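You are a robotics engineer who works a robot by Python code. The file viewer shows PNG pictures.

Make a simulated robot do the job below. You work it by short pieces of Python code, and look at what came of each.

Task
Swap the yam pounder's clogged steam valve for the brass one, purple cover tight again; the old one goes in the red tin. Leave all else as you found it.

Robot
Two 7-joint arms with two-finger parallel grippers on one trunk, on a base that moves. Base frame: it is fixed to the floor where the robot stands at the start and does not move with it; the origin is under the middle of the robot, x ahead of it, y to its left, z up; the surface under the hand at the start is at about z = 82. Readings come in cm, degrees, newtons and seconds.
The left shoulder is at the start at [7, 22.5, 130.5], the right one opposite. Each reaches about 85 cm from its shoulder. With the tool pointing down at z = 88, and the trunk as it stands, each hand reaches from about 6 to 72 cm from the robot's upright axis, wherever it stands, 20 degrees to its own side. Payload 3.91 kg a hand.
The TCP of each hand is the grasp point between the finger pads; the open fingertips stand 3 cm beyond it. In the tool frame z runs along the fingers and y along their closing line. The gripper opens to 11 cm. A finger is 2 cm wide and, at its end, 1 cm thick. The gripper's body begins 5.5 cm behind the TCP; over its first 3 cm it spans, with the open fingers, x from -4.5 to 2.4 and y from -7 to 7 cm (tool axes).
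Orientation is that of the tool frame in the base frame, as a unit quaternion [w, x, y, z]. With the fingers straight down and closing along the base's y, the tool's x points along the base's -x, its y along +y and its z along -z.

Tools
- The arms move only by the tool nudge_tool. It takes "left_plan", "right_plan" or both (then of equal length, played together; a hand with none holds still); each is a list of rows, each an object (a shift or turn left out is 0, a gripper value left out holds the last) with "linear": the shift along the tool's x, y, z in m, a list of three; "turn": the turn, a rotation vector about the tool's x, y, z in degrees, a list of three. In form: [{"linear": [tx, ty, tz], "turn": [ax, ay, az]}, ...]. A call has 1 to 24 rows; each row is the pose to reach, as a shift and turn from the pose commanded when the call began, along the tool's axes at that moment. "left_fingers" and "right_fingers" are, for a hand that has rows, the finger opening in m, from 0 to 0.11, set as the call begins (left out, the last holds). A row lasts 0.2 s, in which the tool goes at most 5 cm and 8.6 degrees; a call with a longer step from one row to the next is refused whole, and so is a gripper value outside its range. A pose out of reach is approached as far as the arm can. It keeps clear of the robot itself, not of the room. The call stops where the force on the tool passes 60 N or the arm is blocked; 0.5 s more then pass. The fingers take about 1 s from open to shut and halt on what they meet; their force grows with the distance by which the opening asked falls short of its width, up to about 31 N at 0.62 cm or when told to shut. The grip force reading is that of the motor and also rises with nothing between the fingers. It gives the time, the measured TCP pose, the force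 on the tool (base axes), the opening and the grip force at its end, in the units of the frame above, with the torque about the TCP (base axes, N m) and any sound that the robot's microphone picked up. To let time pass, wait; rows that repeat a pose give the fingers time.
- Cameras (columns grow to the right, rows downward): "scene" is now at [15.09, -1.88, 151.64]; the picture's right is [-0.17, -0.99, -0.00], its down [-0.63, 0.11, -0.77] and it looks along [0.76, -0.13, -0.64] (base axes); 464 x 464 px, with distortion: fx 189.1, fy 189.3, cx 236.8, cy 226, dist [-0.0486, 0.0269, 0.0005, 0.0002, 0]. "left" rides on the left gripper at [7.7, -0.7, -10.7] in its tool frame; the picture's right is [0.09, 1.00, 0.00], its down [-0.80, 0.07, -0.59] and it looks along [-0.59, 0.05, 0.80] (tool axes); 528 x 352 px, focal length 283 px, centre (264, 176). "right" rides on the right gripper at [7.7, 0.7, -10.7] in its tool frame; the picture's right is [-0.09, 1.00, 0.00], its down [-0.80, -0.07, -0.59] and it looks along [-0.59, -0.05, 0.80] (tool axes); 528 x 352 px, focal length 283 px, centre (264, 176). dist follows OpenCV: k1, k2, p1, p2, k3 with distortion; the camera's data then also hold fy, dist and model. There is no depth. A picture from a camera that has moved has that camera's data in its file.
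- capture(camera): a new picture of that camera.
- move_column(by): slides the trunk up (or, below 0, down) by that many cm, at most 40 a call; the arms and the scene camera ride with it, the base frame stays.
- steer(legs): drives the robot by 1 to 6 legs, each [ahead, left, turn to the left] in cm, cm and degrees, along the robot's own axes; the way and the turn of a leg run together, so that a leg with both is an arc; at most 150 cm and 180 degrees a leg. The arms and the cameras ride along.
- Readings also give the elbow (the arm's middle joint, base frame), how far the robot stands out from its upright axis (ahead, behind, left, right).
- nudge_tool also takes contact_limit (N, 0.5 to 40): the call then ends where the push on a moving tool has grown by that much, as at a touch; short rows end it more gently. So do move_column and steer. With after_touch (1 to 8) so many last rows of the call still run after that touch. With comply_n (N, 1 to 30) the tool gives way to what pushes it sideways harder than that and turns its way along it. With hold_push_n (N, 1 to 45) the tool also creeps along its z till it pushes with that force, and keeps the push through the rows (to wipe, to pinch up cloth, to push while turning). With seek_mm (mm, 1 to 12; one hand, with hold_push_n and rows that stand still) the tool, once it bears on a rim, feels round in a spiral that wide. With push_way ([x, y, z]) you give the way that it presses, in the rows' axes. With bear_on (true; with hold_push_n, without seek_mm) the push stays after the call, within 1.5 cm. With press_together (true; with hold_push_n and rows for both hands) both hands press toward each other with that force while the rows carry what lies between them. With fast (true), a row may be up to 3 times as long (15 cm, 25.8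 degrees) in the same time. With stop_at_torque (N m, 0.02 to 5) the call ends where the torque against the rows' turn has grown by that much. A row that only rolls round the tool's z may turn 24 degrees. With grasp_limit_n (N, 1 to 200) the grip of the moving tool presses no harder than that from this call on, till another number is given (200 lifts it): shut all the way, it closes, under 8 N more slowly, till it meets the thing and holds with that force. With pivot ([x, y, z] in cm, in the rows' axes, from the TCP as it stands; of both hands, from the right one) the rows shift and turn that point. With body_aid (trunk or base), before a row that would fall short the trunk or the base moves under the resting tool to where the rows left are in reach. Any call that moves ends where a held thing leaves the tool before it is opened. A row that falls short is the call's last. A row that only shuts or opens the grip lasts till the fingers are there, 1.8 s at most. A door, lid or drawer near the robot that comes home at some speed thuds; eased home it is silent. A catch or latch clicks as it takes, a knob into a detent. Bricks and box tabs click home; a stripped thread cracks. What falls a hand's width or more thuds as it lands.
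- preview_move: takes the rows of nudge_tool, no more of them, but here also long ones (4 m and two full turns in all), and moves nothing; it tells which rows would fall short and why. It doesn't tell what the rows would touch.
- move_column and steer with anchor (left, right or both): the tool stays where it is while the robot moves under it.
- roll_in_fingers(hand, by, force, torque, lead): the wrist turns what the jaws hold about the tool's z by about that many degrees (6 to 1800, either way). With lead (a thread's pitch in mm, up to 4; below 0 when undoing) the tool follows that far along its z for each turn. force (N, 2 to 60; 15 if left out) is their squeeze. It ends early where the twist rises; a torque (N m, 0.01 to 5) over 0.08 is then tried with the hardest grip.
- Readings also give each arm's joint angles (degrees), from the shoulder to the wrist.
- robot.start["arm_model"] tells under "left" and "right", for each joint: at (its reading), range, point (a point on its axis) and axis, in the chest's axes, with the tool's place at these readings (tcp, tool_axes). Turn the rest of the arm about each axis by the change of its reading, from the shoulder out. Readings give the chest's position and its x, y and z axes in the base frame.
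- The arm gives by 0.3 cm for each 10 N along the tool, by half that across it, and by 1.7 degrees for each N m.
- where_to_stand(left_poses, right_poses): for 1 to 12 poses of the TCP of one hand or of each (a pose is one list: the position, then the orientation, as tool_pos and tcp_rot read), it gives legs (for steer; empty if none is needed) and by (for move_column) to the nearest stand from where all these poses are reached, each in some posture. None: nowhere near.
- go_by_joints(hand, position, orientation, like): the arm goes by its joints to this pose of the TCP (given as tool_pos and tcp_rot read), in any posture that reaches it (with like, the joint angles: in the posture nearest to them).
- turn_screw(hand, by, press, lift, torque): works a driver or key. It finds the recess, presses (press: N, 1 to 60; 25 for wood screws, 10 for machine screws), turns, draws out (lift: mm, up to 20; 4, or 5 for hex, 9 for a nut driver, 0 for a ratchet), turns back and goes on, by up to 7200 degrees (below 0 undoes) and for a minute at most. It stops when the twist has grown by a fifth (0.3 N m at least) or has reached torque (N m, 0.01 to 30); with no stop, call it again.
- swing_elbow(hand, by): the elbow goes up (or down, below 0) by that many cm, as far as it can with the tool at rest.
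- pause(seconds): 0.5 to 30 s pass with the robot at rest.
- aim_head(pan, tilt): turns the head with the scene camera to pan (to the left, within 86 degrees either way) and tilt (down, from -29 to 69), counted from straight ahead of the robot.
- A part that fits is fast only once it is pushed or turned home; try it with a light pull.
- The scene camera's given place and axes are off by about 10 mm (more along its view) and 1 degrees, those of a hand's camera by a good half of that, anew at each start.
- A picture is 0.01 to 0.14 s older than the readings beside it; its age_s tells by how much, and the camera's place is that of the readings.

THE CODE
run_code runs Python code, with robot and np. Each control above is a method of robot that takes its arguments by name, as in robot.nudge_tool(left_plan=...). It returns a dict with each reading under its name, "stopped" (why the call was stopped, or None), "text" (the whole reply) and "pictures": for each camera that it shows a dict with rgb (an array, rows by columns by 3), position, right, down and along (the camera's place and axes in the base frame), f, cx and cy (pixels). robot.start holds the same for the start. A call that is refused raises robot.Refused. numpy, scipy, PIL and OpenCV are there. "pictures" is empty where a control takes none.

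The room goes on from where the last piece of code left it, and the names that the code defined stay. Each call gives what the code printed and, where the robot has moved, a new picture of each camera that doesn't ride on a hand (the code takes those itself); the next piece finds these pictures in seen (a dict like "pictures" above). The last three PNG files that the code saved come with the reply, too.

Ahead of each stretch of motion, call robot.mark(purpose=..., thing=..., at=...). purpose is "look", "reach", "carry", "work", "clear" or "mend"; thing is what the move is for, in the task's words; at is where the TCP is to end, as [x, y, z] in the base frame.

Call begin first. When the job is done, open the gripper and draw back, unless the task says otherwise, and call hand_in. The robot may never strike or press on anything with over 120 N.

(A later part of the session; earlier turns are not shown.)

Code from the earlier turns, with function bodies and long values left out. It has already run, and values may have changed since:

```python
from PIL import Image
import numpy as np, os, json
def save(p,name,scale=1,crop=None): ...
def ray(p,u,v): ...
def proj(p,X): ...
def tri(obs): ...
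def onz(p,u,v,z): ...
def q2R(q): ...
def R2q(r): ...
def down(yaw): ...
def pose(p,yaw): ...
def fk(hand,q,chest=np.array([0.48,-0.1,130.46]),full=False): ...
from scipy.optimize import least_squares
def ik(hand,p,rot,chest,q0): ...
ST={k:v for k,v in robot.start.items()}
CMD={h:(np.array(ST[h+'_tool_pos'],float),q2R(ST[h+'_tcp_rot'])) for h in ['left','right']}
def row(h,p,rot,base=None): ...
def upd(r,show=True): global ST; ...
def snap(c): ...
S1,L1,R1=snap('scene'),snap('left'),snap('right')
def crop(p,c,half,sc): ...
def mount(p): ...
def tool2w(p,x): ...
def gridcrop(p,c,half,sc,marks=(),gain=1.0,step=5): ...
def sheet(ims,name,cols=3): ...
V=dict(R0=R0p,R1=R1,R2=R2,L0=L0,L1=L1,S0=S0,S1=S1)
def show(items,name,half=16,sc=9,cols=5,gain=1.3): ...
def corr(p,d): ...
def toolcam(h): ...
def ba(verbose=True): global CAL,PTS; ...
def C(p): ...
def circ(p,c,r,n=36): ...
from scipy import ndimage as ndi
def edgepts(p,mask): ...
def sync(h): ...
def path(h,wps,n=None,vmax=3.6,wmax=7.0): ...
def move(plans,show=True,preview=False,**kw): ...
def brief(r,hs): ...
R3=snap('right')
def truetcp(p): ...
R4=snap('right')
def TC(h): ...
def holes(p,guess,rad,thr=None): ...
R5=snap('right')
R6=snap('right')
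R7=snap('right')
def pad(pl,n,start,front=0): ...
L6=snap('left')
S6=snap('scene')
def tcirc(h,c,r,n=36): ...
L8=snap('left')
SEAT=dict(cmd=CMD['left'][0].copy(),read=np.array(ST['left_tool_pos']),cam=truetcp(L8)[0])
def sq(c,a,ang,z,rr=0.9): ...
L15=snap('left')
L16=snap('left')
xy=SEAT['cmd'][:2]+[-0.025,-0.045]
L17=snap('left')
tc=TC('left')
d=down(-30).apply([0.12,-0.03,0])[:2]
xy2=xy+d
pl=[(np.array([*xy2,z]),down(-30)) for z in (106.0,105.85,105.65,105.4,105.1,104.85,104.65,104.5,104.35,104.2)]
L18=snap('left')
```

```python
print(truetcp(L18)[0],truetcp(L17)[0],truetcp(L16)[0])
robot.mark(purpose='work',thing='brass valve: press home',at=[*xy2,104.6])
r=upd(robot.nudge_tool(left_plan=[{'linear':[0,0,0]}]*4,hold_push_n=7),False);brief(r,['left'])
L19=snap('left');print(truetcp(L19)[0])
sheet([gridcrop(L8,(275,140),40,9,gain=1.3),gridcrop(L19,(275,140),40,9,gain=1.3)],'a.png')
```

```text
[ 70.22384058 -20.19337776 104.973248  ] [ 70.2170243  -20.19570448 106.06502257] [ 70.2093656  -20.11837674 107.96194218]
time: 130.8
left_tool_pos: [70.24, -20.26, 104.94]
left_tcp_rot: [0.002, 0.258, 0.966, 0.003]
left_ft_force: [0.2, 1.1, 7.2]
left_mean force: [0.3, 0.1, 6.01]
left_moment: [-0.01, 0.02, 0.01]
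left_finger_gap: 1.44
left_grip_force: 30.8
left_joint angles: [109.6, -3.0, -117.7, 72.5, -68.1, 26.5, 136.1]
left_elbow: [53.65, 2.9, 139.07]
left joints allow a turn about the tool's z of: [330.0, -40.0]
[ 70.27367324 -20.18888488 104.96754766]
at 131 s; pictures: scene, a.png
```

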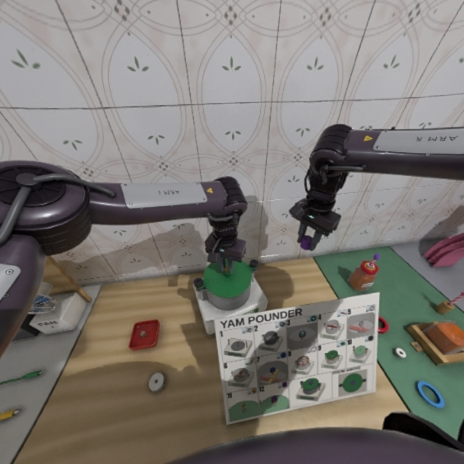

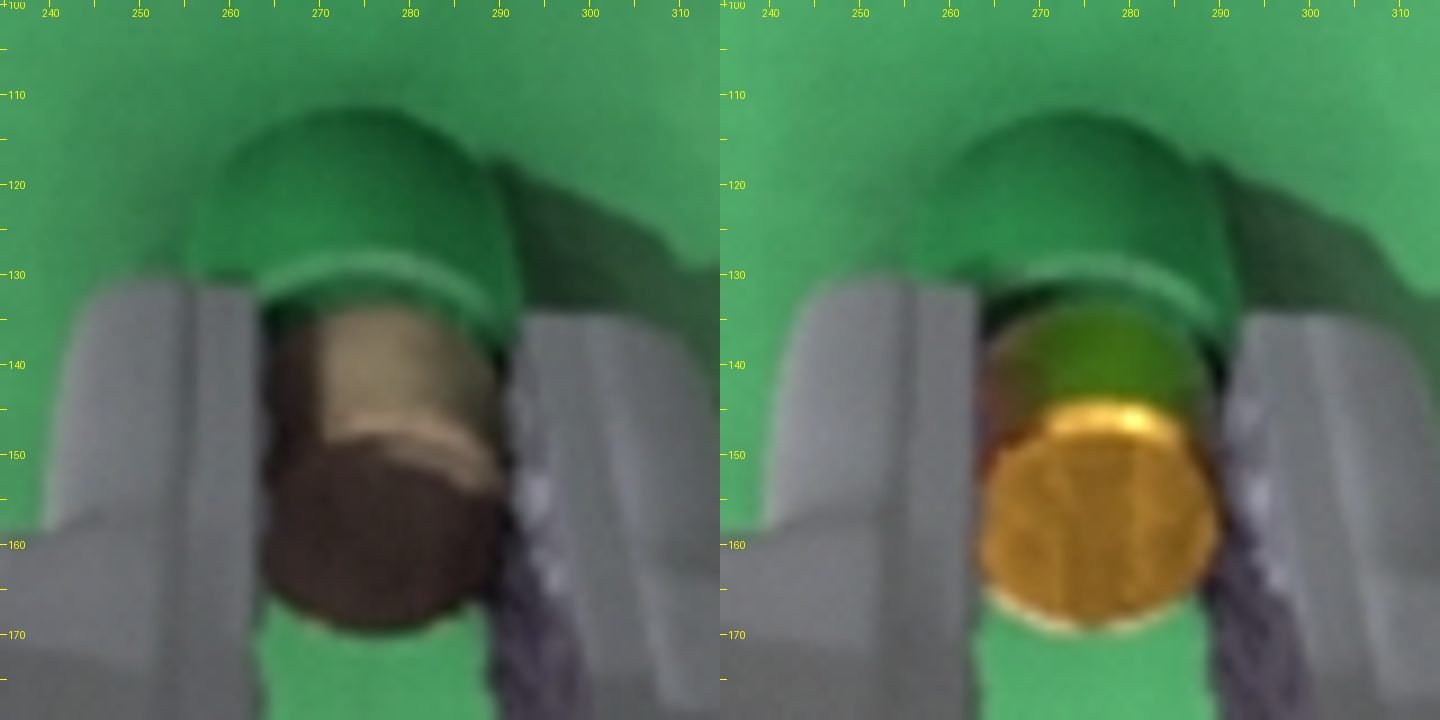

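```python
robot.mark(purpose='clear',thing='brass valve',at=[*xy2,104.9])
r=upd(robot.nudge_tool(left_plan=[{'linear':[0,0,0]}],left_fingers=0.04),False);brief(r,['left'])
L20=snap('left');S9=snap('scene');print(truetcp(L20)[0])
sheet([gridcrop(L6,(275,140),40,9,gain=1.3),gridcrop(L20,(275,140),40,9,gain=1.3),gridcrop(S6,(227,268),20,18,gain=1.5),gridcrop(S9,(227,268),20,18,gain=1.5)],'a.png',2)
```

```text
time: 132.0
left_tool_pos: [70.25, -20.35, 105.04]
left_tcp_rot: [0.0, 0.259, 0.966, 0.003]
left_ft_force: [0.5, 0.2, -0.9]
left_mean force: [0.04, -0.01, -0.37]
left_moment: [-0.02, 0.02, 0.01]
left_finger_gap: 4.03
left_grip_force: 0.1
left_joint angles: [109.6, -3.2, -117.6, 72.3, -68.4, 26.8, 135.9]
left_elbow: [53.66, 2.98, 139.27]
left joints allow a turn about the tool's z of: [330.0, -40.0]
[ 70.15781765 -20.06025748 105.00076231]
at 132 s; pictures: scene, a.png
```

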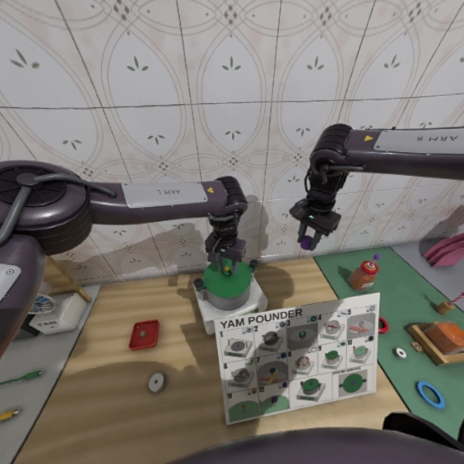

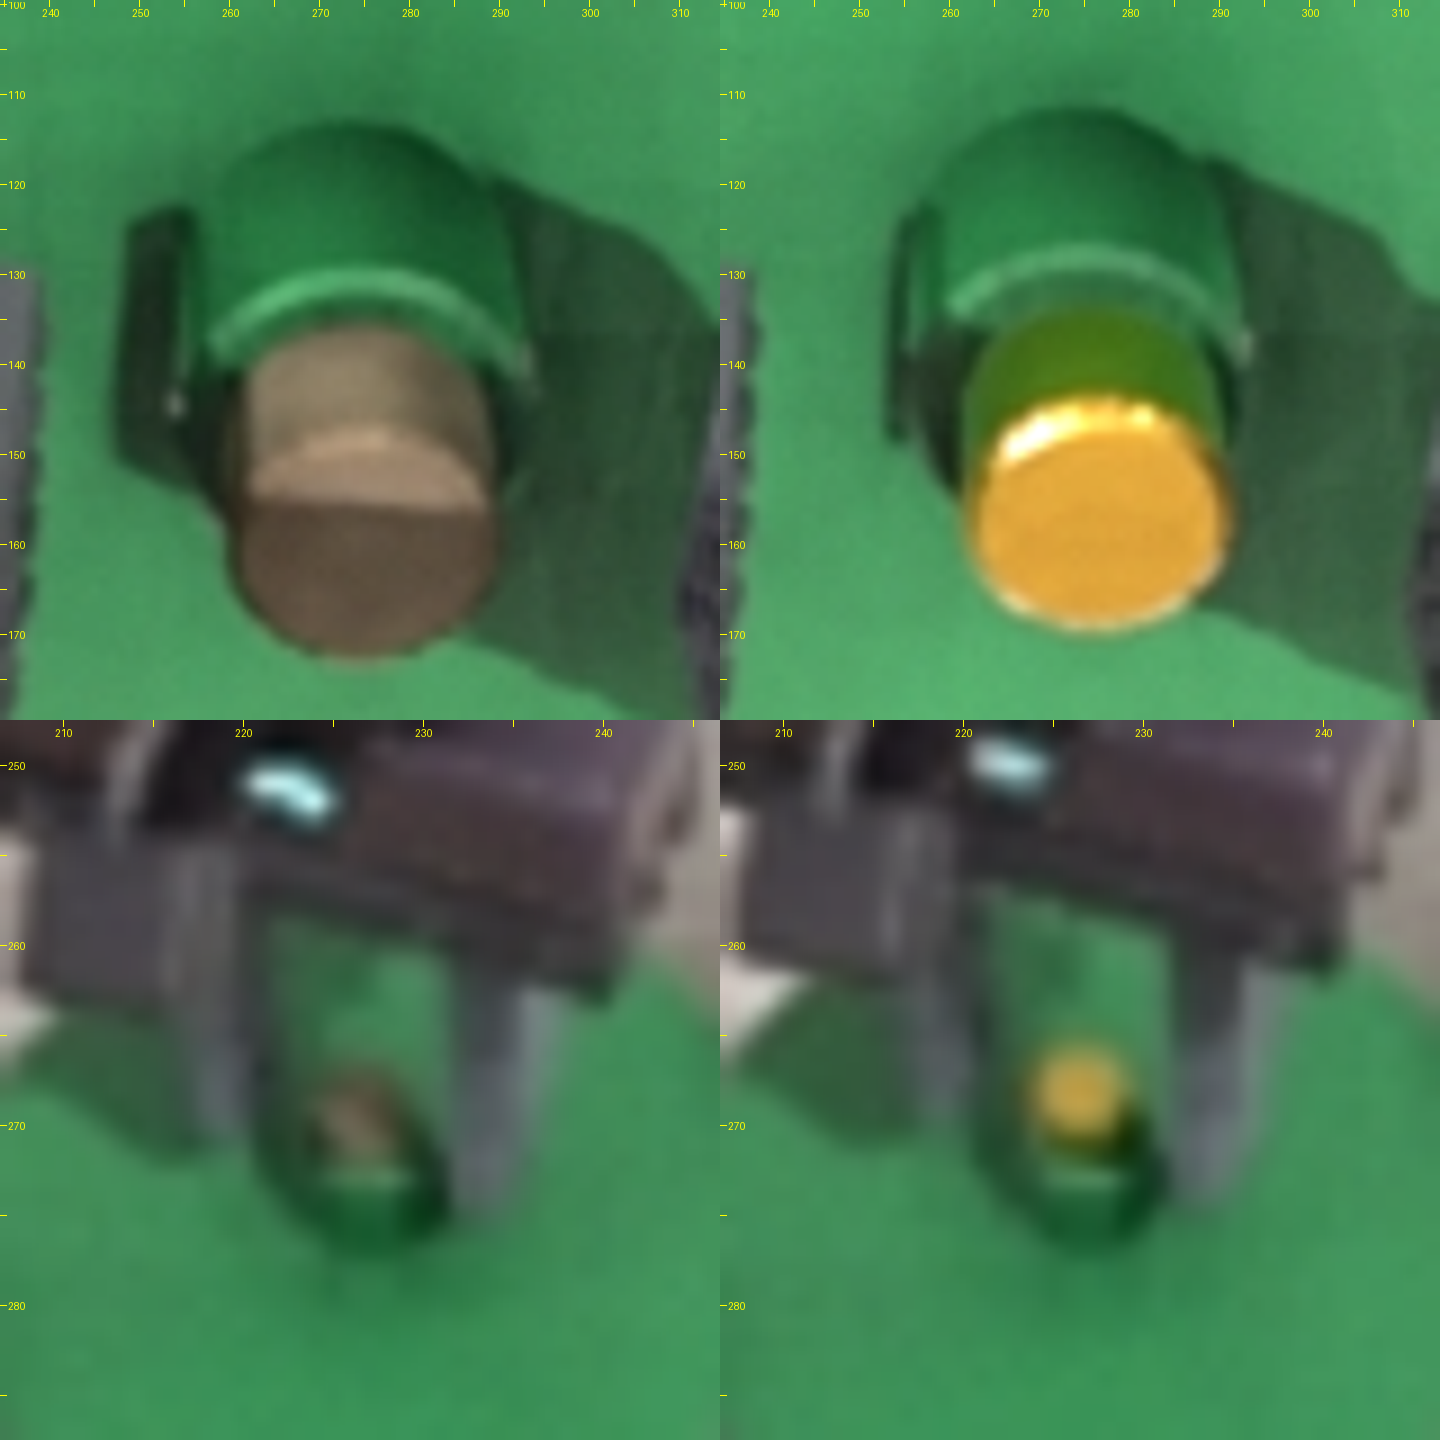

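```python
R9=snap('right')
tcr=TC('right')
for nm,P_,g in [('R5',R5,(265,179)),('R6',R6,(264,180)),('R7',R7,(266,183)),('R9',R9,(266,183))]:
    hs=holes(P_,g,28)
    if len(hs)!=6: print(nm,len(hs));continue
    for z in (0.2,0.45):
        w=np.array([onz(tcr,u,v,z) for u,v in hs]);print(nm,z,hs.mean(0).round(2),w.mean(0).round(3),np.linalg.norm(w-w.mean(0),axis=1).mean().round(3))
m=tcirc('right',[0,0,0.45],1.57)+tcirc('right',[0,0,3.65],1.57)
sheet([gridcrop(R5,(265,162),55,6,m,gain=2),gridcrop(R9,(265,162),55,6,m,gain=2)],'a.png')
print(ST['right_tool_pos'],ST['right_tcp_rot'],CMD['right'][0],R2q(CMD['right'][1]))
```

```text
R5 0.2 [264.97 179.25] [ 0.258 -0.     0.2  ] 0.746
R5 0.45 [264.97 179.25] [ 0.072 -0.015  0.45 ] 0.765
R6 5
R7 0.2 [265.41 182.94] [0.07  0.005 0.2  ] 0.728
R7 0.45 [265.41 182.94] [-0.122 -0.012  0.45 ] 0.747
R9 0.2 [265.52 182.84] [0.075 0.008 0.2  ] 0.735
R9 0.45 [265.52 182.84] [-0.117 -0.008  0.45 ] 0.754
[67.88, -44.12, 114.51] [0.001, 0.499, 0.867, 0.002] [ 68.  -44.  114.5] [0.0, 0.5, 0.8660254037844387, 0.0]
at 132 s; pictures: a.png
```

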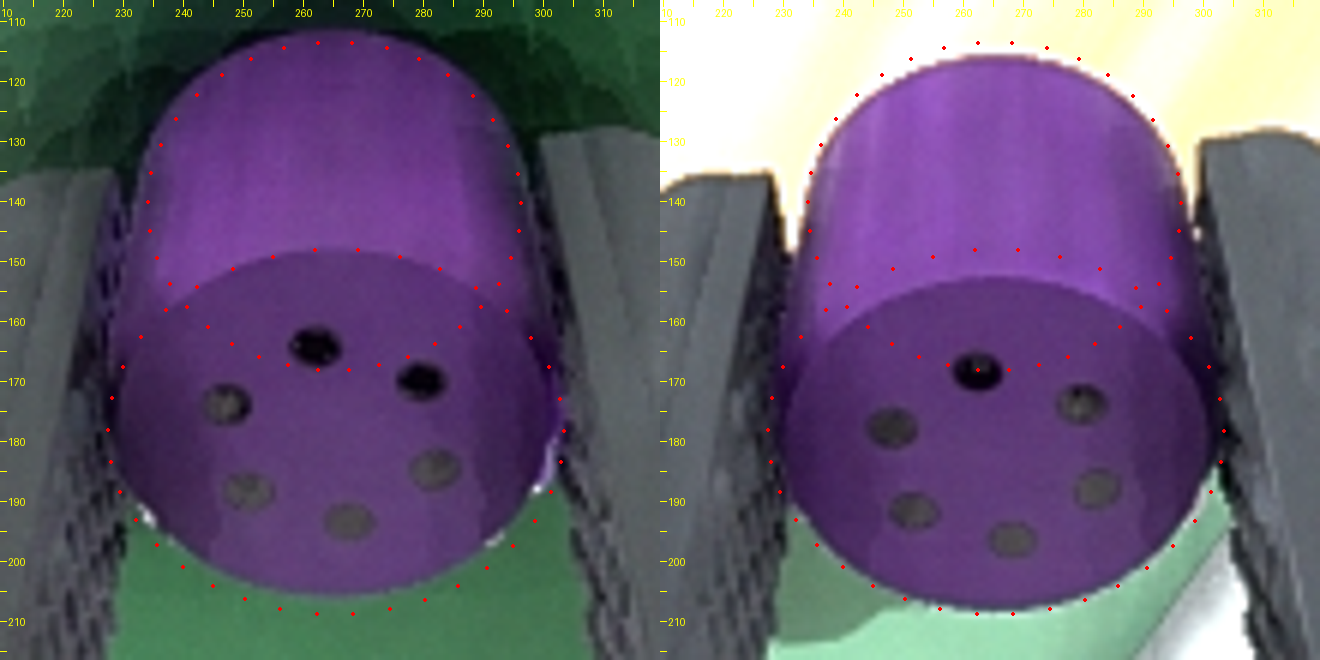

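```python
CMD['left']=(np.array([70.24,-20.24,105.0]),down(-30))
AX=np.array([70.47,-20.27]);ECC=np.array([-0.17,0,0]);YR=-33
tr=np.r_[AX-down(YR).apply(ECC)[:2],107.8]
plL=path('left',[([70.1,-19.9,108.5],down(-30)),([67,-13,113.5],down(-28)),([59,2,117],down(-25))],n=14)
plR=path('right',[([69.6,-29,112.5],down(-43)),([tr[0],-21.2,109.5],down(-34)),(tr,down(YR))],n=14)
n=20
plans={'left':pad(plL,n,CMD['left']),'right':pad(plR,n,CMD['right'],front=6)}
print([round(float(np.linalg.norm(a[0][:2]-b[0][:2])),1) for a,b in zip(plans['right'],plans['left'])])
move(plans,preview=True)
robot.mark(purpose='carry',thing='purple cover back over the neck; left hand draws away',at=tr.tolist())
r=move(plans)
R10=snap('right');L21=snap('left');S10=snap('scene');V['R10']=R10;V['L21']=L21
save(R10,'r.png',2)
p=C(L21);c=proj(p,[*AX,103])
sheet([gridcrop(p,c,35,10,circ(p,[*AX,102.5],0.78)+circ(p,[*AX,101.3],1.1)+circ(p,[*AX,99.1],1.1),gain=1.3),gridcrop(p,c,35,10,gain=1.3)],'a.png')
```

```text
[23.9, 24.1, 24.7, 26.1, 28.4, 30.8, 31.9, 32.7, 33.4, 33.8, 34.0, 33.9, 33.6, 32.9, 30.9, 29.0, 27.3, 26.1, 25.4, 24.9]
every row is in reach
time: 137.2
left_tool_pos: [58.81, 1.84, 116.59]
left_tcp_rot: [-0.001, 0.216, 0.976, 0.0]
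left_ft_force: [0.5, -0.2, 0.6]
left_moment: [0.02, -0.01, -0.02]
left_finger_gap: 4.03
left_grip_force: 0.1
left_joint angles: [141.4, 41.3, -124.6, 121.4, -72.9, 32.5, 138.7]
left_elbow: [40.77, 24.89, 148.0]
right_tool_pos: [70.23, -20.4, 107.98]
right_tcp_rot: [-0.001, 0.285, 0.958, 0.004]
right_ft_force: [0.1, 0.2, -0.3]
right_moment: [0.01, 0.02, 0.0]
right_finger_gap: 3.21
right_grip_force: 30.5
right_joint angles: [117.6, 10.9, -121.8, 86.6, -64.9, 28.2, -162.4]
right_elbow: [52.08, -42.69, 143.12]
left joints allow a turn about the tool's z of: [310.0, -30.0]
right joints allow a turn about the tool's z of: [340.0, -20.0]
at 137 s; pictures: scene, r.png, a.png
```

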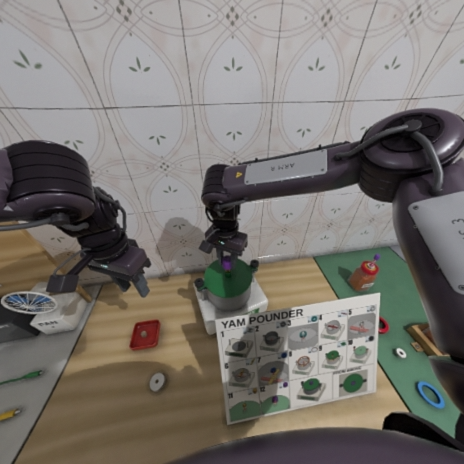

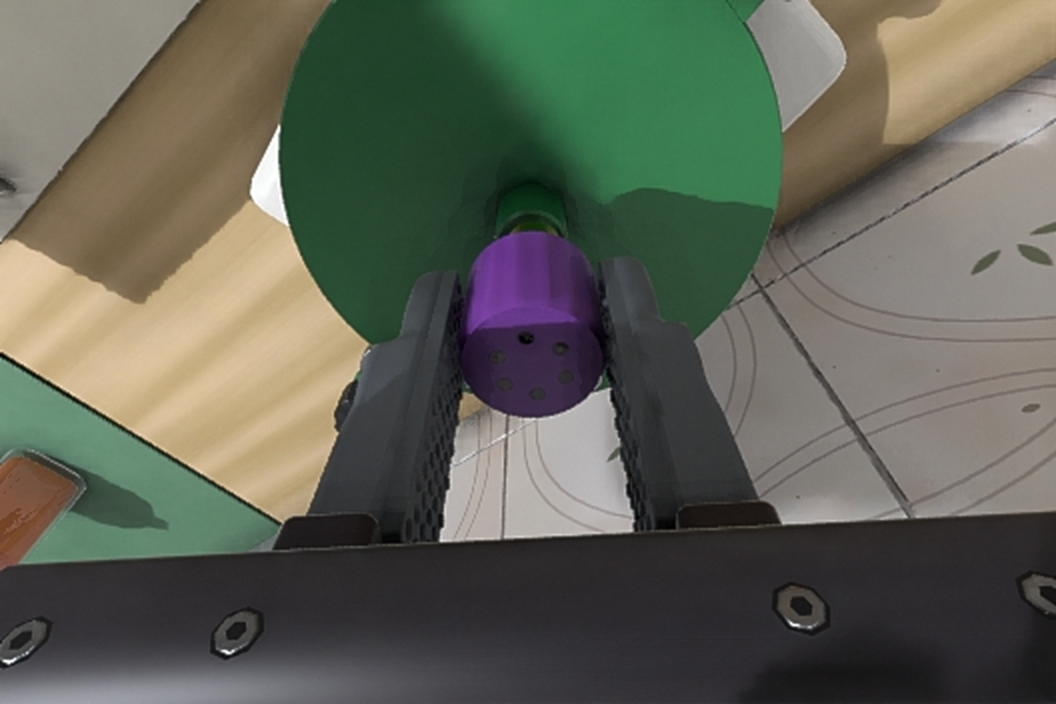

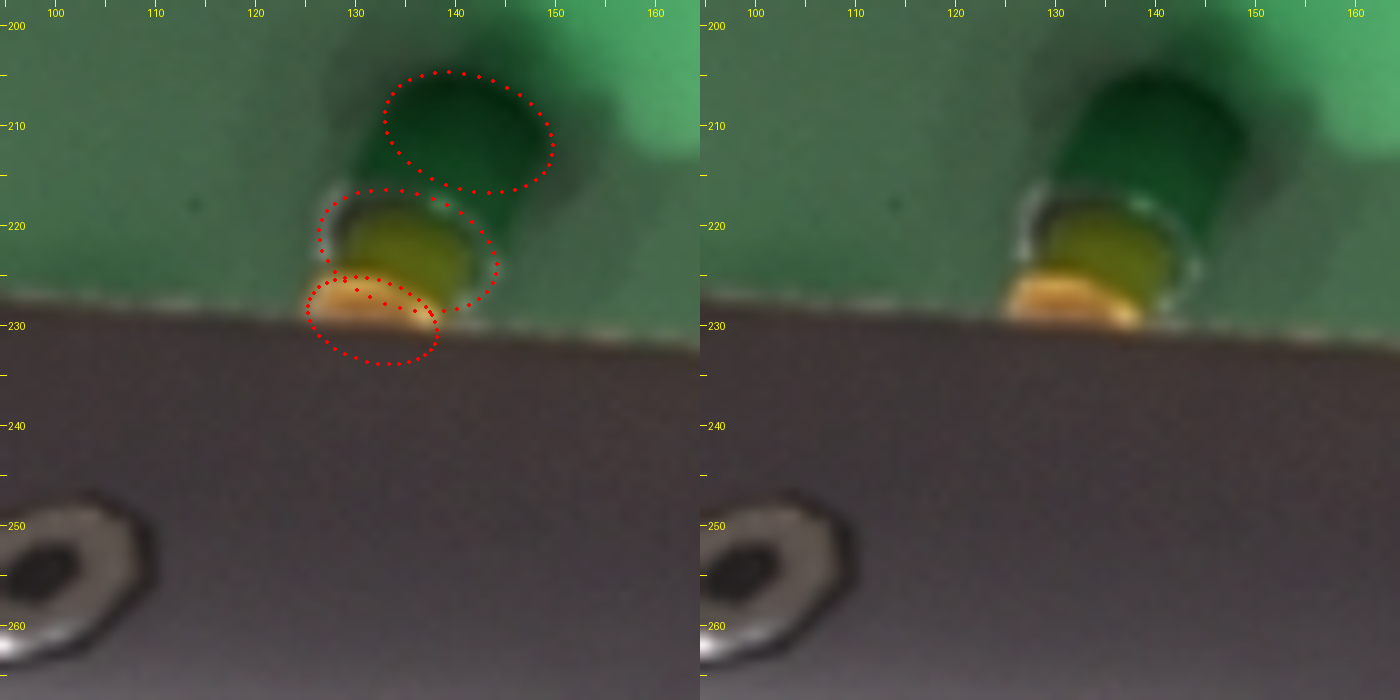

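```python
def lidfit(P_,h='right',rfix=7.95,zg=6):
    im=P_['rgb'].astype(float);g=(im[...,1]-np.maximum(im[...,0],im[...,2]))/(im.sum(2)+10)
    mask=ndi.binary_opening(g>0.06,iterations=1);lab,n=ndi.label(mask);k=lab[60,264];mask=ndi.binary_fill_holes(lab==k)
    pts=edgepts(P_,mask).astype(float);pts=pts[(pts[:,1]>2)]
    tc=TC(h);o=tc['position'];D=np.array([ray(tc,u,v)[1] for u,v in pts])
    def f(x):
        w=o+D*((x[2]-o[2])/D[:,2])[:,None];return np.linalg.norm(w[:,:2]-x[:2],axis=1)-rfix
    x=np.array([0,0,zg])
    for s in (0.3,0.1,0.04): x=least_squares(f,x,loss='cauchy',f_scale=s).x
    return x.round(3),int((np.abs(f(x))<0.08).sum()),len(pts)
for nm,P_,zg in [('R3',R3,9),('R4',R4,4.7),('R5',R5,4.7),('R6',R6,5.3),('R7',R7,6),('R10',R10,8.9)]:
    print(nm,*lidfit(P_,zg=zg),P_['tcp'])
sheet([gridcrop(R10,(265,110),35,10,tcirc('right',[-0.17,0,6.6],1.1)+tcirc('right',[-0.17,0,8.8],1.1),gain=2)],'a.png')
```

```text
R3 [ 0.067 -0.051  8.898] 353 733 [ 70.31 -20.26 108.01]
R4 [0.048 0.09  4.548] 435 992 [ 70.45 -20.34 103.77]
R5 [0.129 0.016 4.578] 336 866 [ 70.42 -20.34 103.64]
R6 [-0.055 -0.025  5.217] 468 816 [ 70.41 -20.39 104.32]
R7 [-0.11   0.085  5.859] 371 656 [ 70.36 -20.27 104.98]
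R10 [-0.203 -0.016  8.775] 332 548 [ 70.23 -20.4  107.98]
at 137 s; pictures: a.png
```

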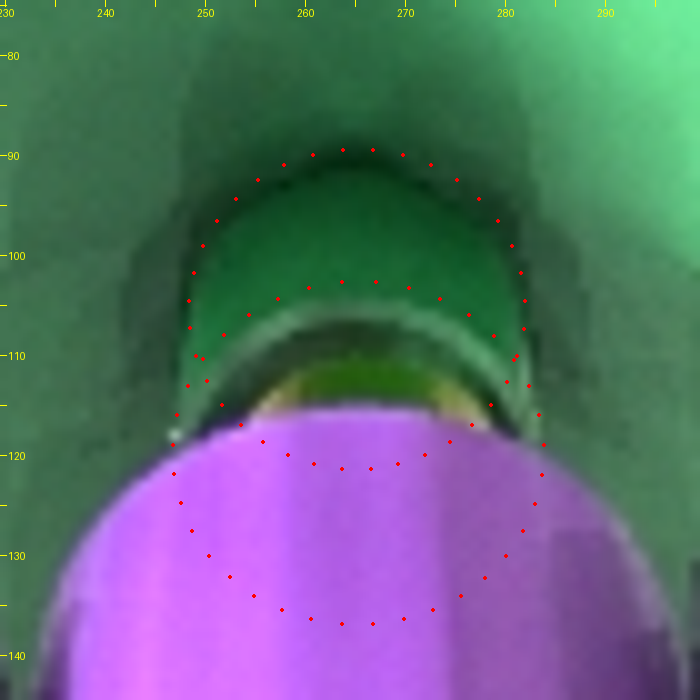

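```python
xyR=tr[:2]+down(YR).apply([-0.03,0,0])[:2]
pl=[(np.array([*xyR,z]),down(YR)) for z in (107.3,106.8,106.3,105.9,105.5,105.2,104.95,104.7,104.5,104.3,104.1,103.9)]
robot.mark(purpose='carry',thing='purple cover onto its thread',at=[*xyR,104.5])
r=move({'right':pl},contact_limit=3)
R11=snap('right');L22=snap('left');print(lidfit(R11,zg=5.4),truetcp(R11)[0])
sheet([gridcrop(R11,(265,162),55,6,m,gain=2),gridcrop(L22,(137,212),33,10,gain=1.5)],'a.png')
```

```text
time: 139.9
right_tool_pos: [70.2, -20.19, 104.55]
right_tcp_rot: [0.0, 0.284, 0.959, 0.001]
right_ft_force: [-1.2, 0.8, -1.6]
right_moment: [-0.14, 0.02, 0.0]
right_finger_gap: 3.21
right_grip_force: 30.5
right_joint angles: [113.8, 10.2, -123.4, 85.8, -62.4, 25.1, -162.0]
right_elbow: [52.81, -42.05, 141.42]
right joints allow a turn about the tool's z of: [340.0, -20.0]
stopped in row 11 (right hand): the force on the tool changed by as much as was asked; the commanded pose now lies on the row's line, as far along as the tool got
(array([-0.089,  0.008,  5.288]), 388, 668) [ 70.28694478 -20.3503572  104.36298756]
at 140 s; pictures: scene, a.png
```

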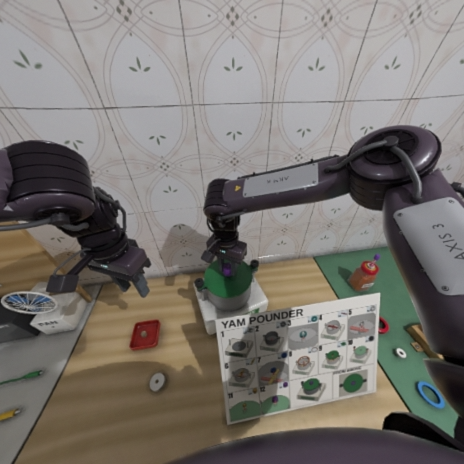

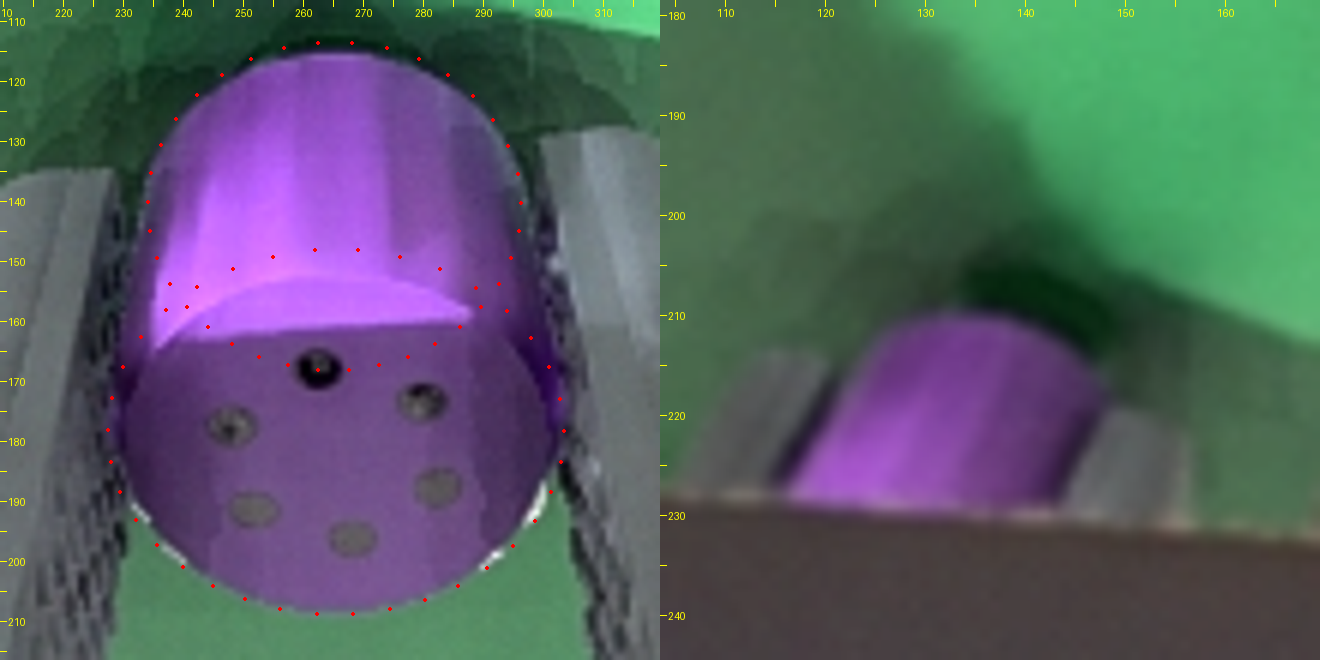

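```python
def stroke(total,step=23.5,pitch=0.0025):
    n=int(np.ceil(abs(total)/step))+1
    w=np.ones(n);w[0]=w[-1]=0.5
    a=np.cumsum(w)/w.sum()*total
    return [{'linear':[0,0,float(pitch*x/360)],'turn':[0,0,float(x)]} for x in a]
robot.mark(purpose='work',thing='purple cover: screw on',at=[70.45,-20.27,103.7])
try:
    r=upd(robot.nudge_tool(right_plan=stroke(320),pivot=[-0.12,0,0],hold_push_n=3,stop_at_torque=0.25),False);brief(r,['right'])
    R12=snap('right');print(lidfit(R12,zg=5.1),truetcp(R12)[0])
    sheet([gridcrop(R12,(265,162),55,6,m,gain=2)],'a.png')
except robot.Refused as e: print('refused',e)
```

```text
time: 143.7
right_tool_pos: [70.26, -20.32, 104.29]
right_tcp_rot: [0.001, -0.061, 0.998, 0.001]
right_ft_force: [-1.5, 1.0, 3.6]
right_moment: [-0.18, -0.01, 0.05]
right_finger_gap: 3.21
right_grip_force: 30.7
right_joint angles: [95.5, 15.6, -97.0, 79.3, -85.2, 6.0, 146.7]
right_elbow: [54.54, -44.74, 133.06]
right joints allow a turn about the tool's z of: [20.0, -340.0]
(array([-0.088,  0.006,  5.108]), 323, 845) [ 70.28277493 -20.33189058 104.23077659]
at 144 s; pictures: scene, a.png
```

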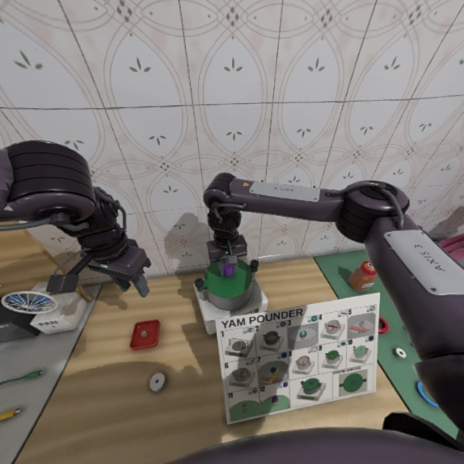

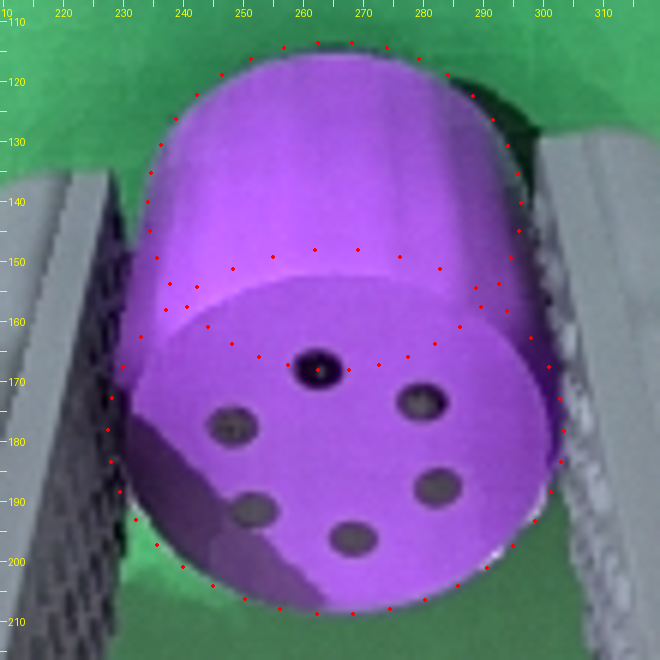

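```python
def rewind(total,shift=(0,0,0)):
    rows=stroke(-total,pitch=0)
    for x in rows: x['linear']=[float(s)/100 for s in shift]
    rows=[{'linear':[0,0,0]}]*2+rows
    return upd(robot.nudge_tool(right_plan=rows,right_fingers=0.043),False)
r=rewind(300,(-0.08,0,0));brief(r,['right'])
R13=snap('right');print(lidfit(R13,zg=5.1),holes(R13,(265,180),28).mean(0))
r=upd(robot.nudge_tool(right_plan=[{'linear':[0,0,0]}],right_fingers=0.0),False);brief(r,['right'])
r=upd(robot.nudge_tool(right_plan=stroke(300),stop_at_torque=0.25),False);brief(r,['right'])
R14=snap('right');print(lidfit(R14,zg=4.9),truetcp(R14)[0])
sheet([gridcrop(R13,(265,162),55,6,m,gain=2),gridcrop(R14,(265,162),55,6,m,gain=2)],'a.png')
```

```text
time: 148.2
right_tool_pos: [70.27, -20.44, 104.02]
right_tcp_rot: [0.001, 0.446, 0.895, 0.0]
right_ft_force: [0.8, -0.1, 0.7]
right_moment: [0.03, 0.02, 0.01]
right_finger_gap: 4.31
right_grip_force: 0.1
right_joint angles: [117.0, 7.5, -129.4, 86.6, -55.9, 28.4, -138.7]
right_elbow: [52.28, -40.89, 143.01]
right joints allow a turn about the tool's z of: [320.0, -40.0]
(array([ 0.059, -0.034,  4.892]), 463, 1145) [264.13749181 183.20575966]
time: 149.2
right_tool_pos: [70.23, -20.46, 104.06]
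right_tcp_rot: [0.001, 0.446, 0.895, 0.0]
right_ft_force: [-0.6, -0.5, 0.4]
right_mean force: [-0.65, -0.33, 0.09]
right_moment: [-0.03, 0.03, -0.01]
right_finger_gap: 3.21
right_grip_force: 31.5
right_joint angles: [117.1, 7.6, -129.4, 86.7, -55.9, 28.4, -138.6]
right_elbow: [52.44, -41.12, 142.6]
right joints allow a turn about the tool's z of: [320.0, -40.0]
time: 152.4
right_tool_pos: [70.35, -20.35, 103.78]
right_tcp_rot: [0.0, -0.06, 0.998, 0.0]
right_ft_force: [-1.5, 1.1, 0.0]
right_moment: [0.0, -0.03, 0.02]
right_finger_gap: 3.21
right_grip_force: 30.9
right_joint angles: [104.9, 13.3, -111.2, 82.2, -74.3, 16.5, 151.5]
right_elbow: [53.73, -43.69, 137.11]
right joints allow a turn about the tool's z of: [20.0, -340.0]
(array([0.029, 0.023, 4.757]), 327, 860) [ 70.46815506 -20.39779731 103.84483121]
at 152 s; pictures: scene, a.png
```

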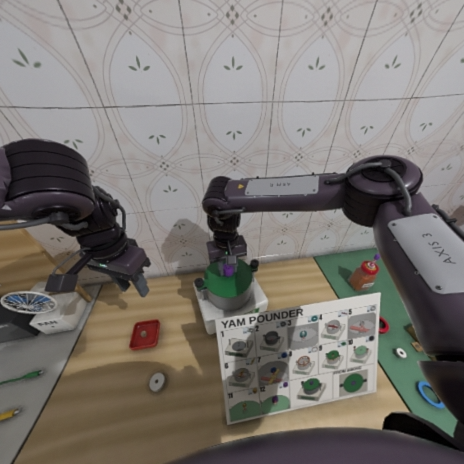

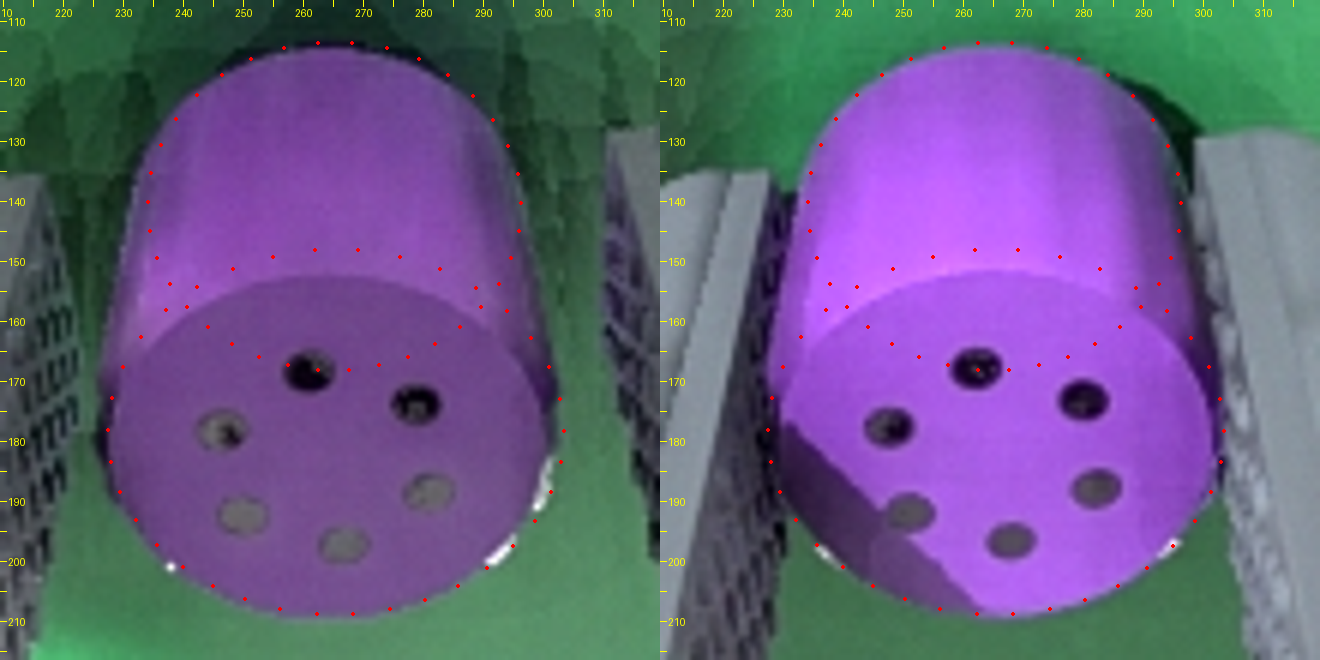

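```python
r=rewind(300)
r=upd(robot.nudge_tool(right_plan=[{'linear':[0,0,0]}],right_fingers=0.0),False)
r=upd(robot.nudge_tool(right_plan=stroke(300),stop_at_torque=0.25),False);brief(r,['right'])
R15=snap('right');print(lidfit(R15,zg=4.6),truetcp(R15)[0],holes(R15,(265,182),28).mean(0))
sheet([gridcrop(R15,(265,162),55,6,m,gain=2)],'a.png')
```

```text
time: 160.6
right_tool_pos: [70.28, -20.31, 103.7]
right_tcp_rot: [0.0, -0.06, 0.998, 0.0]
right_ft_force: [0.0, -0.7, 1.8]
right_moment: [0.01, -0.04, 0.06]
right_finger_gap: 3.19
right_grip_force: 31.4
right_joint angles: [104.6, 13.2, -111.6, 82.1, -73.9, 16.4, 151.5]
right_elbow: [54.05, -43.37, 137.13]
right joints allow a turn about the tool's z of: [20.0, -340.0]
(array([2.000e-03, 2.700e-02, 4.579e+00]), 331, 831) [ 70.52152466 -20.37152035 103.70524529] [264.53488658 183.42949756]
at 161 s; pictures: scene, a.png
```

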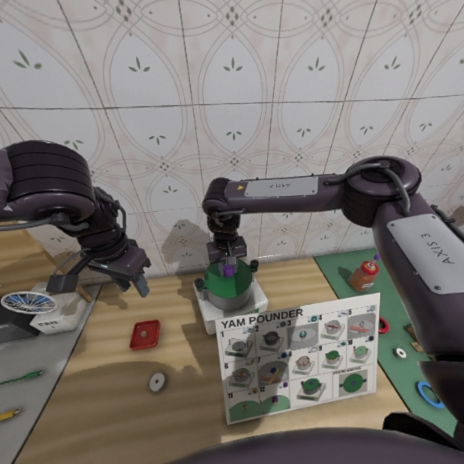

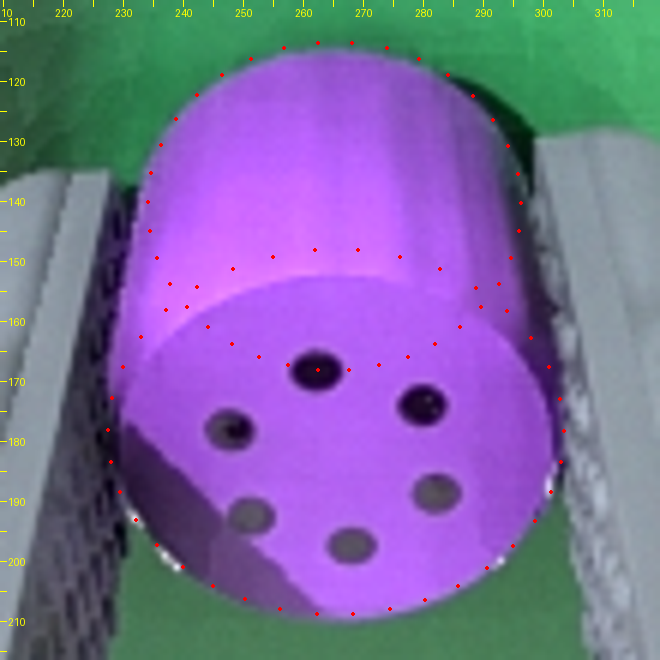

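```python
r=rewind(300)
robot.mark(purpose='work',thing='purple cover: tighten',at=[70.45,-20.3,103.5])
r=upd(robot.roll_in_fingers(hand='right',by=420,force=20,torque=0.4,lead=2.5),False);brief(r,['right'])
R16=snap('right');L23=snap('left');print(lidfit(R16,zg=4.5),truetcp(R16)[0],holes(R16,(265,182),28).mean(0))
sheet([gridcrop(R4,(265,162),55,6,m,gain=2),gridcrop(R16,(265,162),55,6,m,gain=2)],'a.png')
```

```text
time: 180.3
right_tool_pos: [70.33, -20.3, 103.65]
right_tcp_rot: [0.002, 0.999, 0.046, 0.0]
right_ft_force: [-0.6, -0.1, -0.2]
right_mean force: [-0.13, 0.15, -0.38]
right_moment: [-0.01, 0.01, 0.04]
right_finger_gap: 5.01
right_grip_force: 0.1
right_joint angles: [100.4, 14.3, -105.5, 80.6, -78.8, 11.7, -29.2]
right_elbow: [54.07, -44.27, 135.35]
fingers rolled: 159.0
strokes: 3
stopped: the twist at the wrist rose to the torque asked for
(array([-0.126,  0.   ,  4.488]), 402, 1326) [ 70.52245943 -20.24414284 103.64648671] [265.7497619  184.82443452]
at 180 s; pictures: scene, a.png
```

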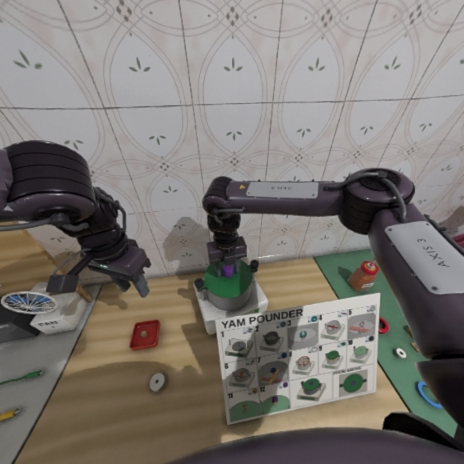

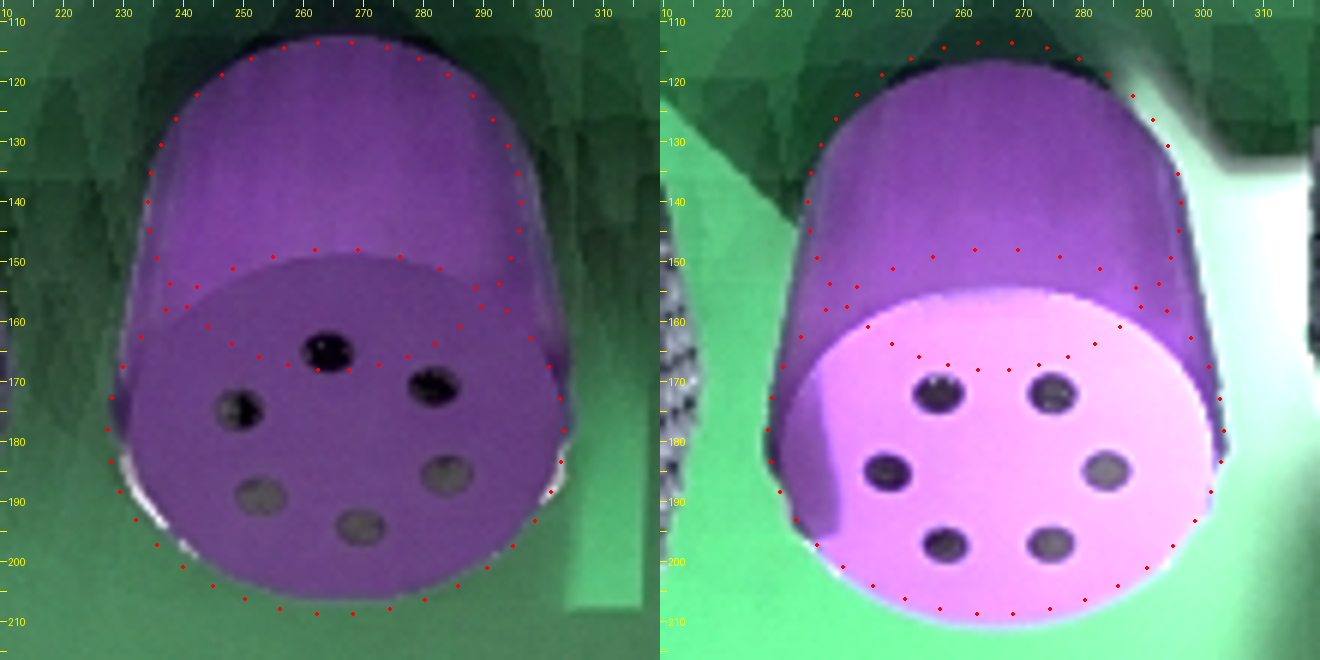

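```python
def covh(P_,g,zg):
    hs=holes(P_,g,28);x,_,_=lidfit(P_,zg=zg)
    zs=np.linspace(-0.3,1.2,151);e=[np.array([onz(tcr,u,v,z) for u,v in hs]).mean(0)[0]-x[0] for z in zs]
    z=zs[np.argmin(np.abs(e))];w=np.array([onz(tcr,u,v,z) for u,v in hs]);ww=q2R(P_['q']).apply(w-w.mean(0))
    ang=np.degrees(np.angle(np.exp(6j*np.arctan2(ww[:,1],ww[:,0])).mean()))/6
    return len(hs),round(x[2]-z,3),round(float(np.linalg.norm(ww,axis=1).mean()),3),round(ang%60,1)
for nm,P_,g,zg in [('R4',R4,(267,180),4.6),('R5',R5,(265,179),4.6),('R11',R11,(265,183),5.3),('R12',R12,(265,183),5.1),('R14',R14,(265,183),4.8),('R15',R15,(265,183),4.6),('R16',R16,(265,185),4.5)]:
    print(nm,covh(P_,g,zg))
save(R16,'r.png',2)
sheet([gridcrop(L22,(137,212),33,10,gain=1.5),gridcrop(L23,(137,212),33,10,gain=1.5)],'a.png')
```

```text
R4 (6, np.float64(4.138), 0.763, np.float64(43.6))
R5 (6, np.float64(4.208), 0.758, np.float64(44.1))
R11 (6, np.float64(4.848), 0.753, np.float64(31.3))
R12 (6, np.float64(4.688), 0.792, np.float64(10.9))
R14 (6, np.float64(4.507), 0.788, np.float64(11.0))
R15 (6, np.float64(4.329), 0.791, np.float64(10.7))
R16 (6, np.float64(4.158), 0.759, np.float64(30.8))
at 180 s; pictures: r.png, a.png
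```

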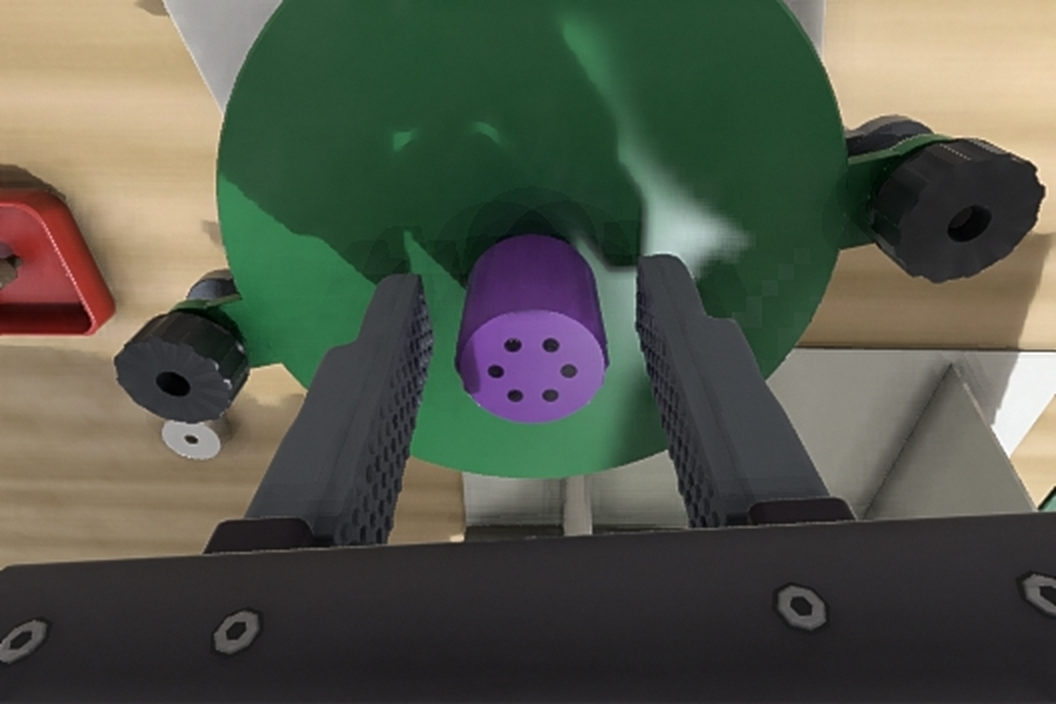

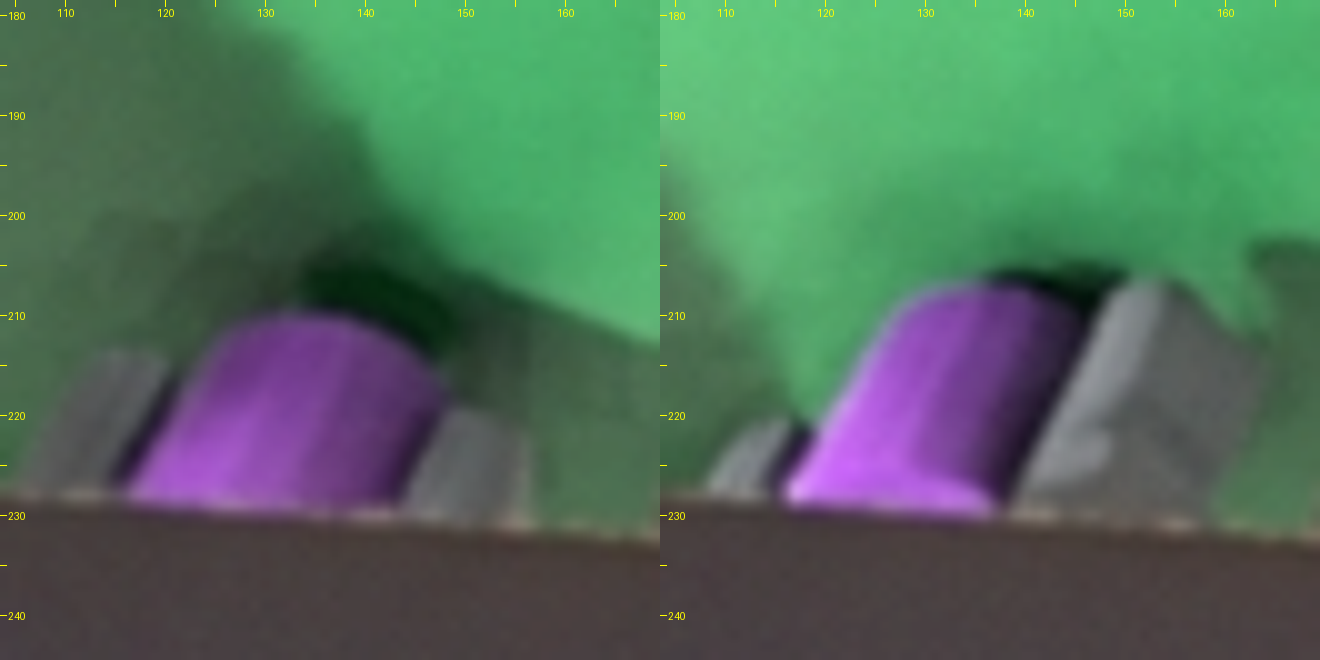

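```python
sync('right');p0,r0=CMD['right']
pl=path('right',[(p0+[0,0,5],r0),([68.5,-24,114.5],r0),([63,-36,119],r0)])
move({'right':pl},preview=True)
robot.mark(purpose='clear',thing='purple cover',at=[63,-36,119])
r=move({'right':pl})
S11=snap('scene');L24=snap('left');R17=snap('right')
a=Image.fromarray(S1['rgb']).crop((110,230,400,440)).resize((870,630),Image.LANCZOS)
b=Image.fromarray(S11['rgb']).crop((110,230,400,440)).resize((870,630),Image.LANCZOS)
sheet([a,b],'a.png');save(L24,'l.png',2);save(R17,'r.png',2)
```

```text
every row is in reach
time: 183.1
right_tool_pos: [63.02, -36.09, 118.96]
right_tcp_rot: [0.001, 0.999, 0.046, 0.001]
right_ft_force: [-0.4, -1.3, 1.2]
right_moment: [0.02, 0.0, 0.03]
right_finger_gap: 5.01
right_grip_force: 0.1
right_joint angles: [142.6, 38.8, -128.3, 111.1, -74.9, 35.4, -31.9]
right_elbow: [41.07, -56.06, 149.01]
right joints allow a turn about the tool's z of: [200.0, -140.0]
at 183 s; pictures: scene, a.png, l.png, r.png
```

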